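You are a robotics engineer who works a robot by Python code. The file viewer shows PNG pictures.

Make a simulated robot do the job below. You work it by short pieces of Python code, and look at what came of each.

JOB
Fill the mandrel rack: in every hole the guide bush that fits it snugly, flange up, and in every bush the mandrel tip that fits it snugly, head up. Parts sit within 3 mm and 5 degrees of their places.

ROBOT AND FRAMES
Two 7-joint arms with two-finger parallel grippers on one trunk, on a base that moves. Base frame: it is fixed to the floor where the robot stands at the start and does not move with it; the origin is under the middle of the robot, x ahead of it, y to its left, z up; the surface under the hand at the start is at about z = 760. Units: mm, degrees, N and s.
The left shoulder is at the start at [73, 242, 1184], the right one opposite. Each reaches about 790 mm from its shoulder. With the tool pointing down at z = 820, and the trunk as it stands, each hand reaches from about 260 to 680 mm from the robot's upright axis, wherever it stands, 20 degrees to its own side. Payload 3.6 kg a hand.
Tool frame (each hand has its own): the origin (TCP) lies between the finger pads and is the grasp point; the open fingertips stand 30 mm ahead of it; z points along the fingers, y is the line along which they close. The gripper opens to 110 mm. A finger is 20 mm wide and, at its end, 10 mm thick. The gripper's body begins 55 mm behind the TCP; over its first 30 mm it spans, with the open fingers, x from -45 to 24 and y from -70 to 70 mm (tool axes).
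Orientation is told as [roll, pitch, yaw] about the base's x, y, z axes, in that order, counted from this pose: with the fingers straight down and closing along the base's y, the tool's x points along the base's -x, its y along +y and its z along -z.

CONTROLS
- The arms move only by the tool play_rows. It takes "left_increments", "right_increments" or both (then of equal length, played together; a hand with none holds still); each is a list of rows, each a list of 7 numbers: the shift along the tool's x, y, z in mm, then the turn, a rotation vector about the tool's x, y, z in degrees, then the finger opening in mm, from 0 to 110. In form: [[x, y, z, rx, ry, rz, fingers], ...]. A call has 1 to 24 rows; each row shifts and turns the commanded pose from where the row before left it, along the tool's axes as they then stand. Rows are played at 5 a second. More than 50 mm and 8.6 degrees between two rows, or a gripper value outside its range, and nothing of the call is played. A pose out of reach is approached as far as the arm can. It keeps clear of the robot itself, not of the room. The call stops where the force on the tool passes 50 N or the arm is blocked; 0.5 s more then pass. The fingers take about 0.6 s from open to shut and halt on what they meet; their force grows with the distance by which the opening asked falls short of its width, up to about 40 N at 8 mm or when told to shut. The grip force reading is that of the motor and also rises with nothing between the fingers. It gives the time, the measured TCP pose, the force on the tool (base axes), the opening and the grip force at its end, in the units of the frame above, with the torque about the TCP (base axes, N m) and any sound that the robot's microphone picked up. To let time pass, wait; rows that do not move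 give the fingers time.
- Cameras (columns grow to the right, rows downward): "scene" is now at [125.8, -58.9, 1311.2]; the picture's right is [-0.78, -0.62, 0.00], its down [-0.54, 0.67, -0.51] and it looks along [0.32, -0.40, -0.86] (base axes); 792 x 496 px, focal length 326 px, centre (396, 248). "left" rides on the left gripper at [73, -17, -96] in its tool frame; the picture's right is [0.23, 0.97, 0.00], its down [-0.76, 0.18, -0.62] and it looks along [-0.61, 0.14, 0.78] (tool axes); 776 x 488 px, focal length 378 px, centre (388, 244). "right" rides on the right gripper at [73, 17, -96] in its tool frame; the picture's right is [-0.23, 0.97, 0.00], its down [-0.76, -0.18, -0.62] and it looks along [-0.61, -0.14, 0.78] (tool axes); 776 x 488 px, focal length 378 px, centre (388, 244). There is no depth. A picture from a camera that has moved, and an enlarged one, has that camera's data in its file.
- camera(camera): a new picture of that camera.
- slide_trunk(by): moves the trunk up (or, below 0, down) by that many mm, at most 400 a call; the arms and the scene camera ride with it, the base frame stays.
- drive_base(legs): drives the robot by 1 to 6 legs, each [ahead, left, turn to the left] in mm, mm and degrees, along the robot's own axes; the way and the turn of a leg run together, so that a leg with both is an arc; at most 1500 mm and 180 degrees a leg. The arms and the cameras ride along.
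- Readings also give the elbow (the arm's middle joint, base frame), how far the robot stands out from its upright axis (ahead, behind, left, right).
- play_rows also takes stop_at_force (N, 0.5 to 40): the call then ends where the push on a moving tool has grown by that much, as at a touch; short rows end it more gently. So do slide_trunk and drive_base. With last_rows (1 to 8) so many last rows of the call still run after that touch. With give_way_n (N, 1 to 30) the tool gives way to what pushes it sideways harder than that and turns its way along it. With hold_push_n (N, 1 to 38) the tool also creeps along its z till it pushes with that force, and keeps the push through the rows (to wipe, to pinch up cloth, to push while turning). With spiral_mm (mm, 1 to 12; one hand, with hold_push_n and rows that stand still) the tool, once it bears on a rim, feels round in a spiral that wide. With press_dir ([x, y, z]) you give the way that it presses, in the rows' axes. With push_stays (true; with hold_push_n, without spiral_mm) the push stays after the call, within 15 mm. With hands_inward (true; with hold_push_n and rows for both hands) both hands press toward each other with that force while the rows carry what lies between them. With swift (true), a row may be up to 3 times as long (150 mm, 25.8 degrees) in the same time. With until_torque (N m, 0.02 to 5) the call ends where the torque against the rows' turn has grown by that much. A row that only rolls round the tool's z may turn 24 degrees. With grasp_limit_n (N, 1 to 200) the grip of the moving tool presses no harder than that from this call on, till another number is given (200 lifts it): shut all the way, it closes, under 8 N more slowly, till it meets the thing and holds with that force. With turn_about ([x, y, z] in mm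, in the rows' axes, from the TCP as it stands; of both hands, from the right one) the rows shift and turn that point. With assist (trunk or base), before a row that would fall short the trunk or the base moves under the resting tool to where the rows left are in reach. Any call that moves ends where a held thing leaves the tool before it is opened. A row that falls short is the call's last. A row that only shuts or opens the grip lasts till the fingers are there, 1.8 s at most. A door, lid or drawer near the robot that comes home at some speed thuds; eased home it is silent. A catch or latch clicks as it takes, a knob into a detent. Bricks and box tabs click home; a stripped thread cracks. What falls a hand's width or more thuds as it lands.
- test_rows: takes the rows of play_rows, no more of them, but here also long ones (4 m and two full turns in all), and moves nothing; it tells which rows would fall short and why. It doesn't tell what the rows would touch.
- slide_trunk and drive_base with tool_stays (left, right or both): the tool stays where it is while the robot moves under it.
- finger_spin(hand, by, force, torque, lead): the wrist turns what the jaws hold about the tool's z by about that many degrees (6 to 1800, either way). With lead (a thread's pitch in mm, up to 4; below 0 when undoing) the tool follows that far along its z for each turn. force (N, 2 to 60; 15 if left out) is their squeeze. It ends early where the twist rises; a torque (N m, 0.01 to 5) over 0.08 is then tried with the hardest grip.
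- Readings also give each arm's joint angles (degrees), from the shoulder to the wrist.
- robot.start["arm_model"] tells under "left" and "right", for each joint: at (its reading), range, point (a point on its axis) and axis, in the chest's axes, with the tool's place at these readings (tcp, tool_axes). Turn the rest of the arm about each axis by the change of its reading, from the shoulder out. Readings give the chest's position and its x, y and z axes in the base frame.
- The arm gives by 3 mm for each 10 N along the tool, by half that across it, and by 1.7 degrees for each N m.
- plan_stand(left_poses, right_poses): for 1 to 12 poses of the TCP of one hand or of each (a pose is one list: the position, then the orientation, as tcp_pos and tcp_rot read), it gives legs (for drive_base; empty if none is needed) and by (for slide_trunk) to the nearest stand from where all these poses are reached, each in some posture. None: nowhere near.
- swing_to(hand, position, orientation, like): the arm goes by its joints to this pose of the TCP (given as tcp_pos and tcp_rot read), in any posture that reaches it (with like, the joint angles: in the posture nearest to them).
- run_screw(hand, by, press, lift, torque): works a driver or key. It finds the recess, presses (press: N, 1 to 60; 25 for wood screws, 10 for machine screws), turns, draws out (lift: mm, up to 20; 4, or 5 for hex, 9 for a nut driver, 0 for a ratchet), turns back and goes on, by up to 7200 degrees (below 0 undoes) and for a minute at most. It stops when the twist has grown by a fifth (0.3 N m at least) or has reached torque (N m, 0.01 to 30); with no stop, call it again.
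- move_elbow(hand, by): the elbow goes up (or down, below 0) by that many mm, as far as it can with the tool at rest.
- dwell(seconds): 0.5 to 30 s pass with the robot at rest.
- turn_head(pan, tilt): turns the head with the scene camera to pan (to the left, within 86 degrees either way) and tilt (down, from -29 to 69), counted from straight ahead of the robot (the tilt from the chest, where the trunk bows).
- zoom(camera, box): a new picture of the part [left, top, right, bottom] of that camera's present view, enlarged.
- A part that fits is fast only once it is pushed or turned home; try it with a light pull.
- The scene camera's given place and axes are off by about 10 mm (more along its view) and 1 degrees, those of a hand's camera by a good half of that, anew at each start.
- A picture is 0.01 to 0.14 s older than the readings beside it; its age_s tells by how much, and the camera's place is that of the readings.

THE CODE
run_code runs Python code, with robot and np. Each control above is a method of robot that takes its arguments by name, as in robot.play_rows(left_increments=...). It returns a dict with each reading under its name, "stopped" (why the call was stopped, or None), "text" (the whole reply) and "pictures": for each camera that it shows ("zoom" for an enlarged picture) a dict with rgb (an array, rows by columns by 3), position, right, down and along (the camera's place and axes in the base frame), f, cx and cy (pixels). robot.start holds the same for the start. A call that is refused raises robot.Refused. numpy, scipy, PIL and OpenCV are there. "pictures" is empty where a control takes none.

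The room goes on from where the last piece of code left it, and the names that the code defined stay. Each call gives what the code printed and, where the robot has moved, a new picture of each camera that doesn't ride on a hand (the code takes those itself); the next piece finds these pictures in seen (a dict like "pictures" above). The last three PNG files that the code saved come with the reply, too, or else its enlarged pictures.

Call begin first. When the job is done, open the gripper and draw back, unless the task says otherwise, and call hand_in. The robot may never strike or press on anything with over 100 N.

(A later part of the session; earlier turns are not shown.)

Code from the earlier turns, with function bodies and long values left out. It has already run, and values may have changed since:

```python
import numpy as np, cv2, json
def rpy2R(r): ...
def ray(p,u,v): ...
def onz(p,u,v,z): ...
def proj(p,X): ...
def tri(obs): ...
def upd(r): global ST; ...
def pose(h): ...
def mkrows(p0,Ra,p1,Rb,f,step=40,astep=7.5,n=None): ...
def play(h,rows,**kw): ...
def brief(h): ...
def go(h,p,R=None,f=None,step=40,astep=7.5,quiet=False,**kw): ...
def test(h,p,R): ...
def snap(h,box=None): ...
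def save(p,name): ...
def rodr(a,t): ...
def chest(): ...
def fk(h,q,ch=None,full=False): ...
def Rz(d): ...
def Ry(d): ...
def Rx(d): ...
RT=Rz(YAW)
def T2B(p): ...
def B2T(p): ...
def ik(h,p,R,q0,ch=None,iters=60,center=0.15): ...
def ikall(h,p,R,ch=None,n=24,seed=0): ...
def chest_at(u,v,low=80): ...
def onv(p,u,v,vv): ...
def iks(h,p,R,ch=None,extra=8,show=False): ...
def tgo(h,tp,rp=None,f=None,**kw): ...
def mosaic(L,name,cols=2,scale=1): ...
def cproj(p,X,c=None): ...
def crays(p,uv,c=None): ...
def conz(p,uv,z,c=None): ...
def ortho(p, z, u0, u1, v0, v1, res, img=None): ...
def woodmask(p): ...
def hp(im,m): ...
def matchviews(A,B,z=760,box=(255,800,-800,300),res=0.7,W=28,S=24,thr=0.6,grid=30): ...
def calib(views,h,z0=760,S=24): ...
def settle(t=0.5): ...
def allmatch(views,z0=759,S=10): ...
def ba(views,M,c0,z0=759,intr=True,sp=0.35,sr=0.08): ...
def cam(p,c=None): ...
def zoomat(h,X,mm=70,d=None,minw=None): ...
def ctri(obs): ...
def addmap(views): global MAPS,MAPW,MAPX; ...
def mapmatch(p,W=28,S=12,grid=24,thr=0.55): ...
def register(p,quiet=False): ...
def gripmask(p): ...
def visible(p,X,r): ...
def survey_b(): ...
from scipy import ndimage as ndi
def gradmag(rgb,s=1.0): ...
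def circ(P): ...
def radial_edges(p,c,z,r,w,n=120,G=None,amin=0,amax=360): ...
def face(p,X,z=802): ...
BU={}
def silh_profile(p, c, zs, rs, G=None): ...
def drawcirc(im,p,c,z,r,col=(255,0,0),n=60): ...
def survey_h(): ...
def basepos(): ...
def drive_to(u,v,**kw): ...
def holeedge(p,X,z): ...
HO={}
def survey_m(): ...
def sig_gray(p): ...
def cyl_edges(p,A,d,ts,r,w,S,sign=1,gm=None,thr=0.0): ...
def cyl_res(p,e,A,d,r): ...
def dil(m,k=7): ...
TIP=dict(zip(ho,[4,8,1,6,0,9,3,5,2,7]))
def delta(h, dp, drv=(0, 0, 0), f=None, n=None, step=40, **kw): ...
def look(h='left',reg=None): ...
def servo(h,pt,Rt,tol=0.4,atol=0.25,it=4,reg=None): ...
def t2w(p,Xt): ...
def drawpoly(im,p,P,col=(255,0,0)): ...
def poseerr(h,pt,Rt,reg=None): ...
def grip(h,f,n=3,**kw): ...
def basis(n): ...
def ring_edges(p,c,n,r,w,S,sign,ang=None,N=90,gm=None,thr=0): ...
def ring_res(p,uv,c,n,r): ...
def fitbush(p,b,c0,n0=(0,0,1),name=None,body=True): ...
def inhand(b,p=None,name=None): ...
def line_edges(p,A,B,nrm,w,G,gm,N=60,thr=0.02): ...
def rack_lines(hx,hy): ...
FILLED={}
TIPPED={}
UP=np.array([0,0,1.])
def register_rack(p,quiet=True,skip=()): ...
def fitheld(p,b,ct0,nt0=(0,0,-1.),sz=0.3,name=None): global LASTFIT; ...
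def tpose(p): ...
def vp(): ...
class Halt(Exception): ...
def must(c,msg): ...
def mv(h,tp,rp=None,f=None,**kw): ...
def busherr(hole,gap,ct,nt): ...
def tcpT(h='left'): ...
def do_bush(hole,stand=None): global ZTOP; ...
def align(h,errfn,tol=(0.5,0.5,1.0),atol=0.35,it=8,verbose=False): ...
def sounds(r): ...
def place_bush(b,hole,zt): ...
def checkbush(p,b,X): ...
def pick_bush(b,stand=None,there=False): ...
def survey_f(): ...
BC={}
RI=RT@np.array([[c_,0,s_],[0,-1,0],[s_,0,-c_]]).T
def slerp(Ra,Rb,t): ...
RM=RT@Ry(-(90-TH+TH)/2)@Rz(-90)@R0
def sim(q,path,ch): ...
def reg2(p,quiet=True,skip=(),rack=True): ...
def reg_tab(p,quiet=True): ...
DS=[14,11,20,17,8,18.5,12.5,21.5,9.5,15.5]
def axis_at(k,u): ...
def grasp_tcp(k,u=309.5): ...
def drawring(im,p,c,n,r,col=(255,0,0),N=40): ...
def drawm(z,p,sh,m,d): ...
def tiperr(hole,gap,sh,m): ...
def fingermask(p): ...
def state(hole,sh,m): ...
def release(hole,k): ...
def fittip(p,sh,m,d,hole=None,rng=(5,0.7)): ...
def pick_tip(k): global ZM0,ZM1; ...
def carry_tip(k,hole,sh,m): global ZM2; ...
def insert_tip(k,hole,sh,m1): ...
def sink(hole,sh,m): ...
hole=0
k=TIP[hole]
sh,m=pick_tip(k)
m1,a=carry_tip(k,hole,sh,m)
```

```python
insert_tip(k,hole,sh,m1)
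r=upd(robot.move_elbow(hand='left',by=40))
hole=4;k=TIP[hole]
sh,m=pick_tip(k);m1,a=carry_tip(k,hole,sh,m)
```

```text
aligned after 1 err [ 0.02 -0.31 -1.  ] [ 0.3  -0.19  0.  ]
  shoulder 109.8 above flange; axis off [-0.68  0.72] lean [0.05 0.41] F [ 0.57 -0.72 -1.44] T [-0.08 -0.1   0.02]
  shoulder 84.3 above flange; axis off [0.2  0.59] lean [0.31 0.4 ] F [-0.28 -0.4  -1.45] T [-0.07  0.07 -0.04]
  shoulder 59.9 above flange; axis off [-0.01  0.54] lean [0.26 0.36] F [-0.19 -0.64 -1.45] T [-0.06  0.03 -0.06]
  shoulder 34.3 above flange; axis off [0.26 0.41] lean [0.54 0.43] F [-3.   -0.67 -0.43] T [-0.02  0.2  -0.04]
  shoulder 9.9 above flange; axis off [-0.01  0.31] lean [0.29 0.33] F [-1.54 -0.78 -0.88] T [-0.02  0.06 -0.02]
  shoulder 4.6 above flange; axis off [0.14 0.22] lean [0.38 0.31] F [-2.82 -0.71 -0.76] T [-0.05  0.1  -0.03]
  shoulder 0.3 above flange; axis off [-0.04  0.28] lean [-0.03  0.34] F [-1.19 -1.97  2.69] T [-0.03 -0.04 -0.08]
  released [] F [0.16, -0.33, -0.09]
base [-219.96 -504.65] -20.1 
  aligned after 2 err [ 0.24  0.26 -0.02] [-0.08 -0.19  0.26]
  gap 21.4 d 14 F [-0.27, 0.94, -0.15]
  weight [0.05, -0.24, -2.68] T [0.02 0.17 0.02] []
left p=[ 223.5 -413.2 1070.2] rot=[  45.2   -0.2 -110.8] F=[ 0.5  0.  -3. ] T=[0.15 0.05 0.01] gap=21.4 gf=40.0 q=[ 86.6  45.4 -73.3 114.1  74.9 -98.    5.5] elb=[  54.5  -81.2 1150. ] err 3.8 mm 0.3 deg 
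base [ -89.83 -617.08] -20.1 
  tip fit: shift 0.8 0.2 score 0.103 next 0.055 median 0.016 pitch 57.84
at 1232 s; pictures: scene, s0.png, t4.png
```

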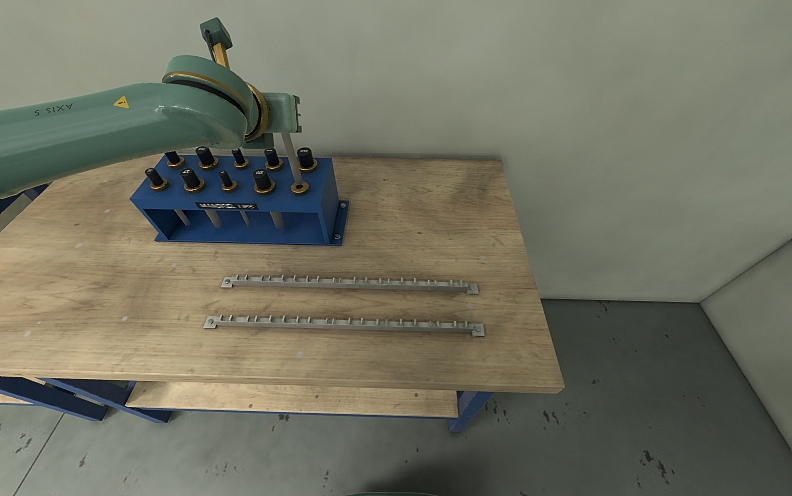

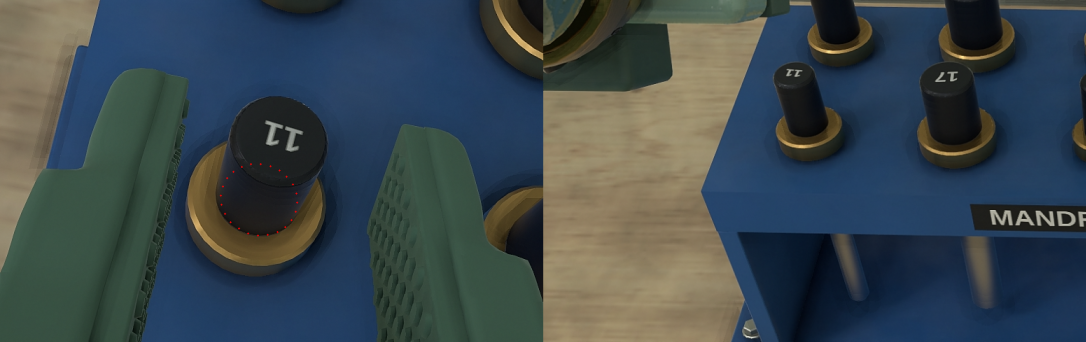

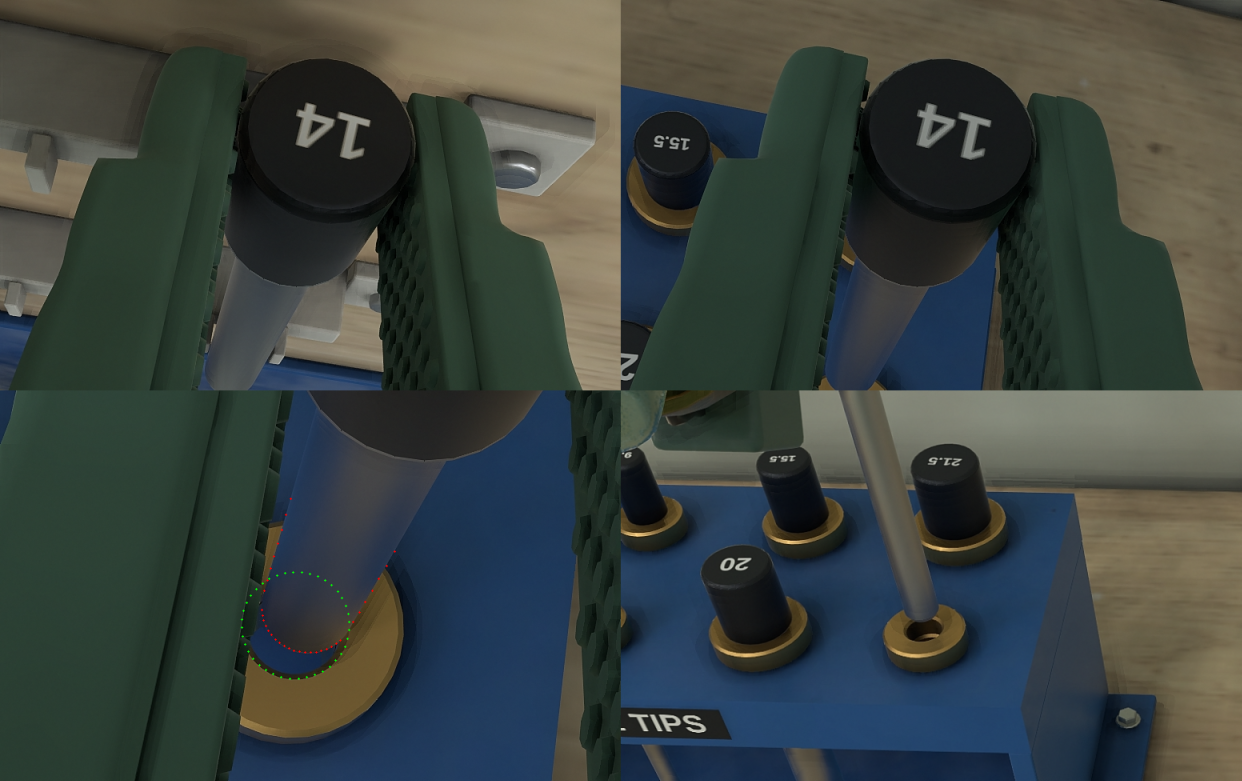

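```python
insert_tip(k,hole,sh,m1)
bp=basepos();mv('left',(bp[0]+600,bp[1]+200,1060),RI,f=110)
drive_to(-170,-475);bp=basepos()
mv('left',(bp[0]+570,bp[1]+200,1030),RM);mv('left',(400,-235,960),RT@rpy2R([0,-38,0]))
INS=[]
for v in(-205,-345):
    mv('left',(400,v-13,955),RT@rpy2R([0,-38,0]));p=look('left',reg2);print(p['reg'])
    z=zoomat('left',T2B([590,v,905]),150,p['d']);INS.append((p,z))
mosaic([cv2.rotate(x['rgb'],cv2.ROTATE_180) for pz in INS for x in pz],'ins')
```

```text
aligned after 1 err [-0.08 -0.15 -1.11] [-0.07 -0.2   0.  ]
  shoulder 109.2 above flange; axis off [-0.34  0.12] lean [ 0.01 -0.04] F [ 0.56 -0.06 -1.69] T [-0.03 -0.06  0.  ]
  shoulder 83.4 above flange; axis off [-0.24 -0.08] lean [ 0.18 -0.03] F [ 0.22 -0.14 -2.3 ] T [-0.03  0.02 -0.01]
  shoulder 59.4 above flange; axis off [-0.55  0.35] lean [0.04 0.03] F [ 0.94 -0.39 -1.79] T [-0.05 -0.07  0.  ]
  shoulder 33.9 above flange; axis off [-0.09 -0.1 ] lean [ 0.24 -0.07] F [-0.42 -0.03 -2.42] T [-0.01  0.05 -0.03]
  shoulder 9.6 above flange; axis off [-0.92  0.04] lean [ 0.07 -0.08] F [ 0.77  0.01 -2.02] T [ 0.03 -0.06  0.02]
  shoulder 5.2 above flange; axis off [-0.27  0.81] lean [ 0.2  -0.01] F [ 0.17 -0.32 -2.58] T [-0.01 -0.    0.02]
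  shoulder -0.2 above flange; axis off [-0.51  0.02] lean [ 0.05 -0.08] F [ 0.57 -0.12 -1.2 ] T [-0.02 -0.02 -0.01]
  shoulder -0.3 above flange; axis off [-0.81 -0.54] lean [-0.11 -0.12] F [0.85 1.76 1.1 ] T [ 0.08 -0.1   0.04]
  released [] F [0.01, 0.09, -0.37]
base [-173.54 -476.01] -20.2 
left p=[ 268.8 -400.3 1032.4] rot=[  45.2   -0.2 -111. ] F=[ 0.  -0.1  0.7] T=[-0.01 -0.01  0.  ] gap=109.8 gf=0.0 q=[  73.7   43.2  -64.8  116.1   68.  -101.5    4.7] elb=[ 105.3  -74.7 1098.2] err 3.4 mm 0.3 deg 
left p=[ 290.4 -360.7  956.9] rot=[  0.4 -37.7 -21.3] F=[-0.7 -0.9 -0.3] T=[ 0.03 -0.02 -0.01] gap=109.8 gf=0.0 q=[ 57.3  42.7 -52.1 108.7  64.6 -97.2  79.4] elb=[  74.   -58.3 1044.2] err 3.9 mm 0.4 deg 
(72, [28, 19, 24, 48], 0, 0.16, [0.07, 0.11, 0.05])
left p=[ 248.  -478.2  957.1] rot=[  0.1 -37.8 -20.9] F=[-0.2  0.1 -0.5] T=[ 0.01 -0.01 -0.01] gap=109.8 gf=0.0 q=[  61.8   23.9  -58.9  103.1   61.4 -109.9   93.6] elb=[  89.3 -161.9 1029.1] err 3.6 mm 0.3 deg 
(69, [30, 15, 43, 53], 0, 0.24, [0.05, 0.1, 0.04])
at 1271 s; pictures: scene, s4.png, ins.png
```

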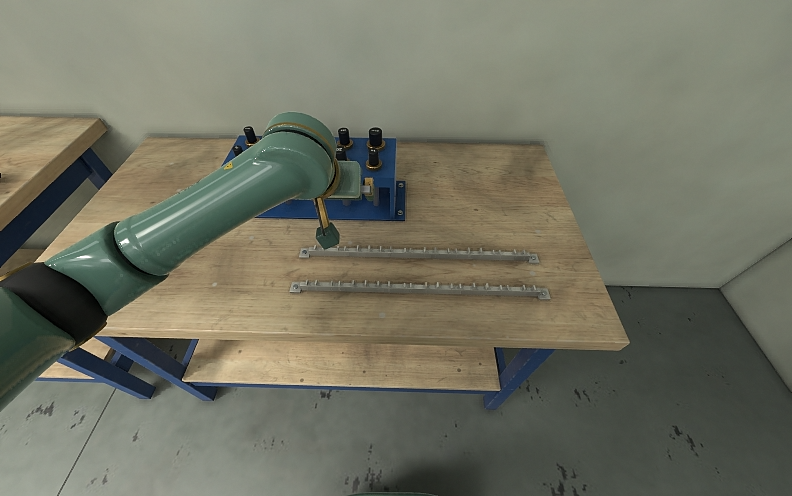

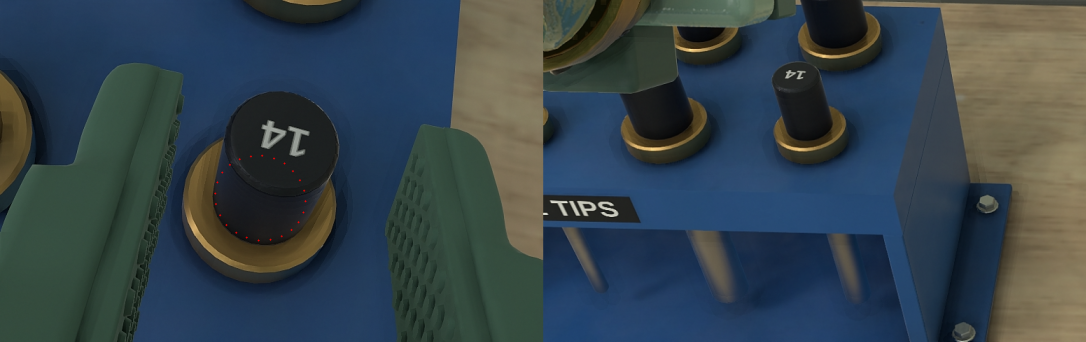

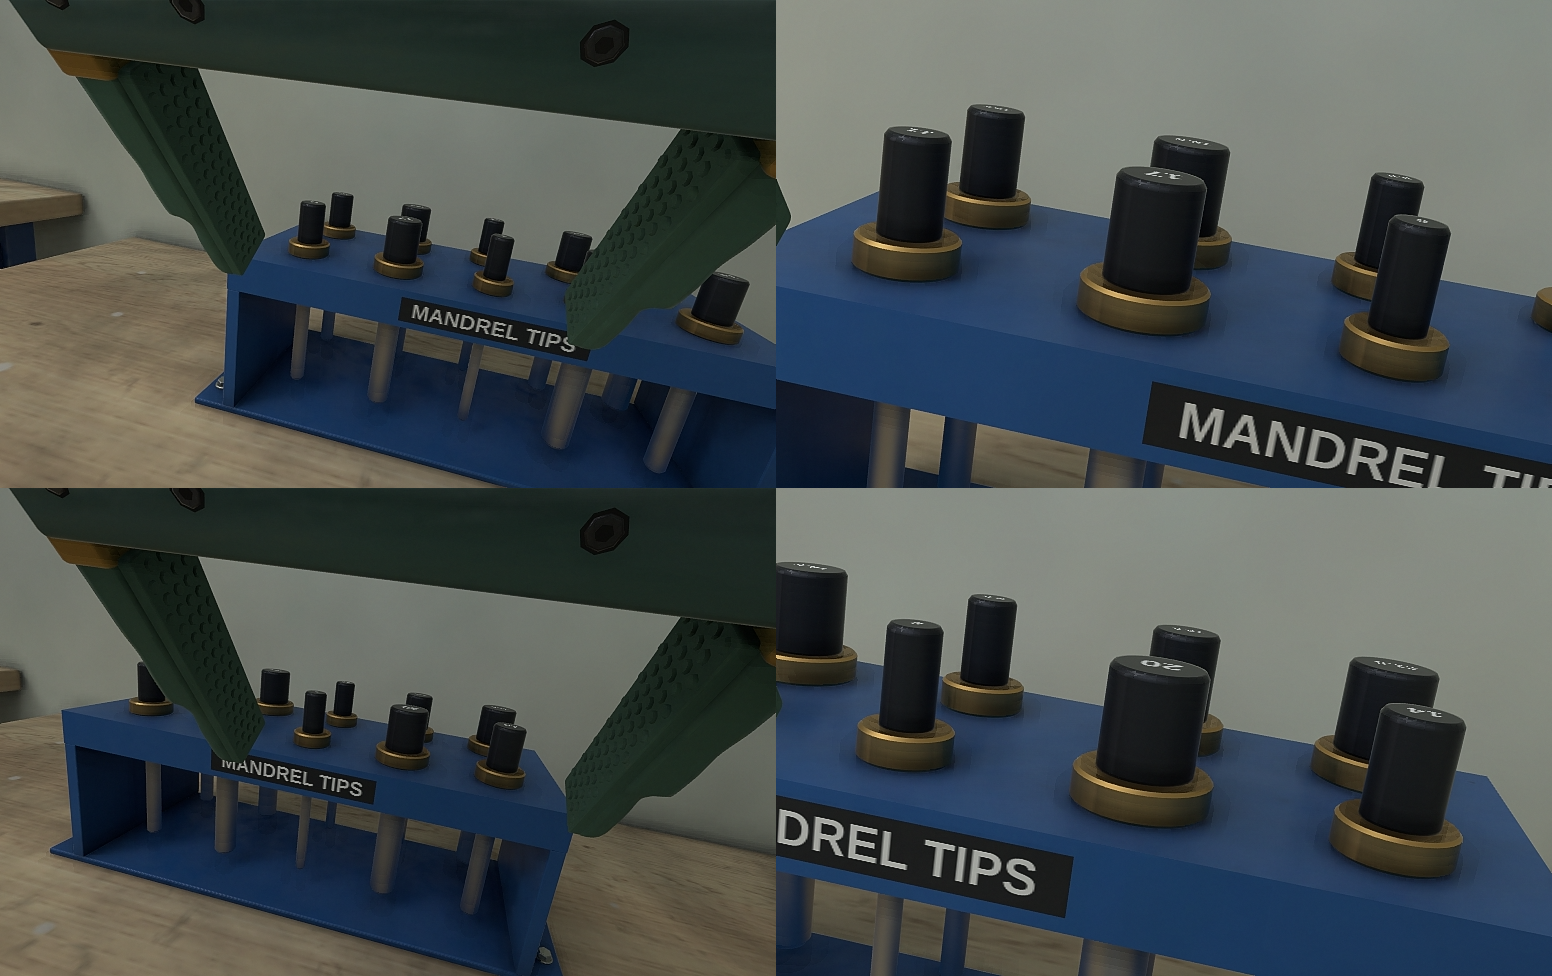

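```python
for i in range(10):
    out=[]
    for p,z in INS:
        d=DS[TIP[i]];o=cam(z)[0];w=(BC[i]-o)*[1,1,0];w/=np.linalg.norm(w);zs=np.arange(24,42,0.1)
        uv=cproj(z,BC[i]+w*(d/2+2)+np.outer(zs,UP))
        if uv.min()<2 or uv[:,0].max()>773 or uv[:,1].max()>485: continue
        v=ndi.map_coordinates(z['rgb'].astype(float).mean(-1),[uv[:,1],uv[:,0]],order=1)
        if v[-10:].mean()<70: continue
        out.append(round(float(zs[np.where(v<0.8*v[-10:].mean())[0].max()]),1))
    print('hole',i,'D %.1f'%(2*HO[i][3]),'bush body %.1f bore %.1f'%(2*BU[FILLED[i]][3]-6,2*BU[FILLED[i]][4]-2),'tip',DS[TIPPED[i]],'head top over flange',out)
bp=basepos();mv('left',(bp[0]+470,bp[1]+300,1010),[0,-10,0],f=110)
drive_to(-170,-280)
upd(robot.turn_head(pan=0,tilt=42));settle(2)
sc=snap('scene');c=cproj(sc,T2B([590,-274,870]));save(snap('scene',[c[0]-125,c[1]-85,c[0]+125,c[1]+71]),'fin');print(brief('left'));print(brief('right'))
```

```text
hole 0 D 23.6 bush body 22.9 bore 11.7 tip 11 head top over flange [30.2]
hole 1 D 29.6 bush body 28.9 bore 17.7 tip 17 head top over flange [39.6]
hole 2 D 20.6 bush body 19.9 bore 8.7 tip 8 head top over flange [30.1, 30.1]
hole 3 D 32.5 bush body 31.9 bore 20.7 tip 20 head top over flange [39.7]
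hole 4 D 26.6 bush body 25.9 bore 14.6 tip 14 head top over flange [40.1]
hole 5 D 25.1 bush body 24.4 bore 13.1 tip 12.5 head top over flange [30.0]
hole 6 D 31.0 bush body 30.4 bore 19.1 tip 18.5 head top over flange [30.1, 30.0]
hole 7 D 22.1 bush body 21.4 bore 10.1 tip 9.5 head top over flange [30.0, 30.0]
hole 8 D 28.1 bush body 27.4 bore 16.1 tip 15.5 head top over flange [30.1]
hole 9 D 34.1 bush body 33.4 bore 22.1 tip 21.5 head top over flange [30.1]
base [-167.35 -277.83] -20.2 
left p=[ 287.5  -91.6 1008.3] rot=[  0.   -9.8 -21.2] F=[-0.4  0.5  0. ] T=[-0.02 -0.03  0.01] gap=109.8 gf=0.1 q=[  68.7   56.2  -51.9  115.1  118.2 -127.5   94.5] elb=[ 145.6  176.2 1111.6]
right p=[ -61.7 -735.9 1177.7] rot=[  0.1  -0.1 -20.4] F=[0.1 0.9 1. ] T=[-0.01  0.02  0.  ] gap=110.0 gf=0.0 q=[ 13.2 135.6  -6.2 109.1 161.4 -91.9  36.8] elb=[-337.3 -660.9 1414.2]
at 1278 s; pictures: scene, fin.png
```

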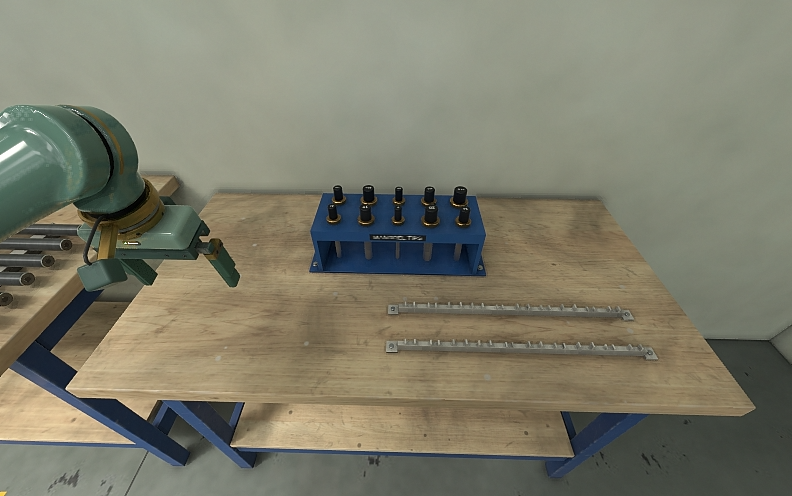

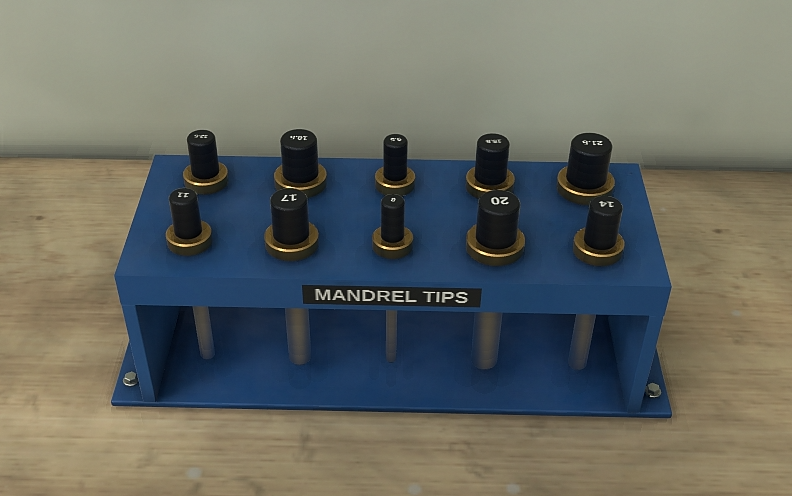

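```python
ims=[]
for i,j in((1,0),(3,1),(4,1)):
    z=INS[j][1];im=np.clip(z['rgb'].astype(float)*1.8,0,255).astype(np.uint8);d=DS[TIP[i]]
    drawring(im,z,BC[i]+[0,0,30],UP,d/2+2,N=24);drawring(im,z,BC[i],UP,d/2+3.5,(0,255,0),N=24)
    c=cproj(z,BC[i]+[0,0,15]).astype(int);x0=int(np.clip(c[0]-110,0,556));y0=int(np.clip(c[1]-130,0,228))
    ims.append(cv2.resize(cv2.rotate(im[y0:y0+260,x0:x0+220],cv2.ROTATE_180),None,fx=2,fy=2,interpolation=cv2.INTER_CUBIC))
mosaic(ims,'chk',cols=3)
```

```text
at 1278 s; pictures: chk.png
```

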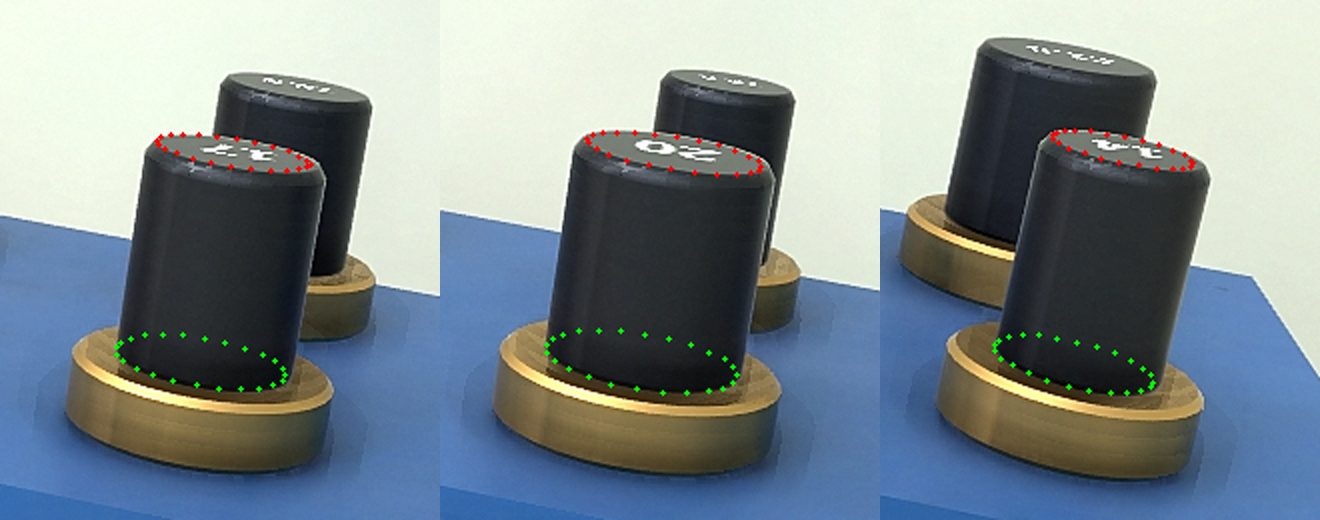

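Request:
hand_in()

```text
Handed in.
```

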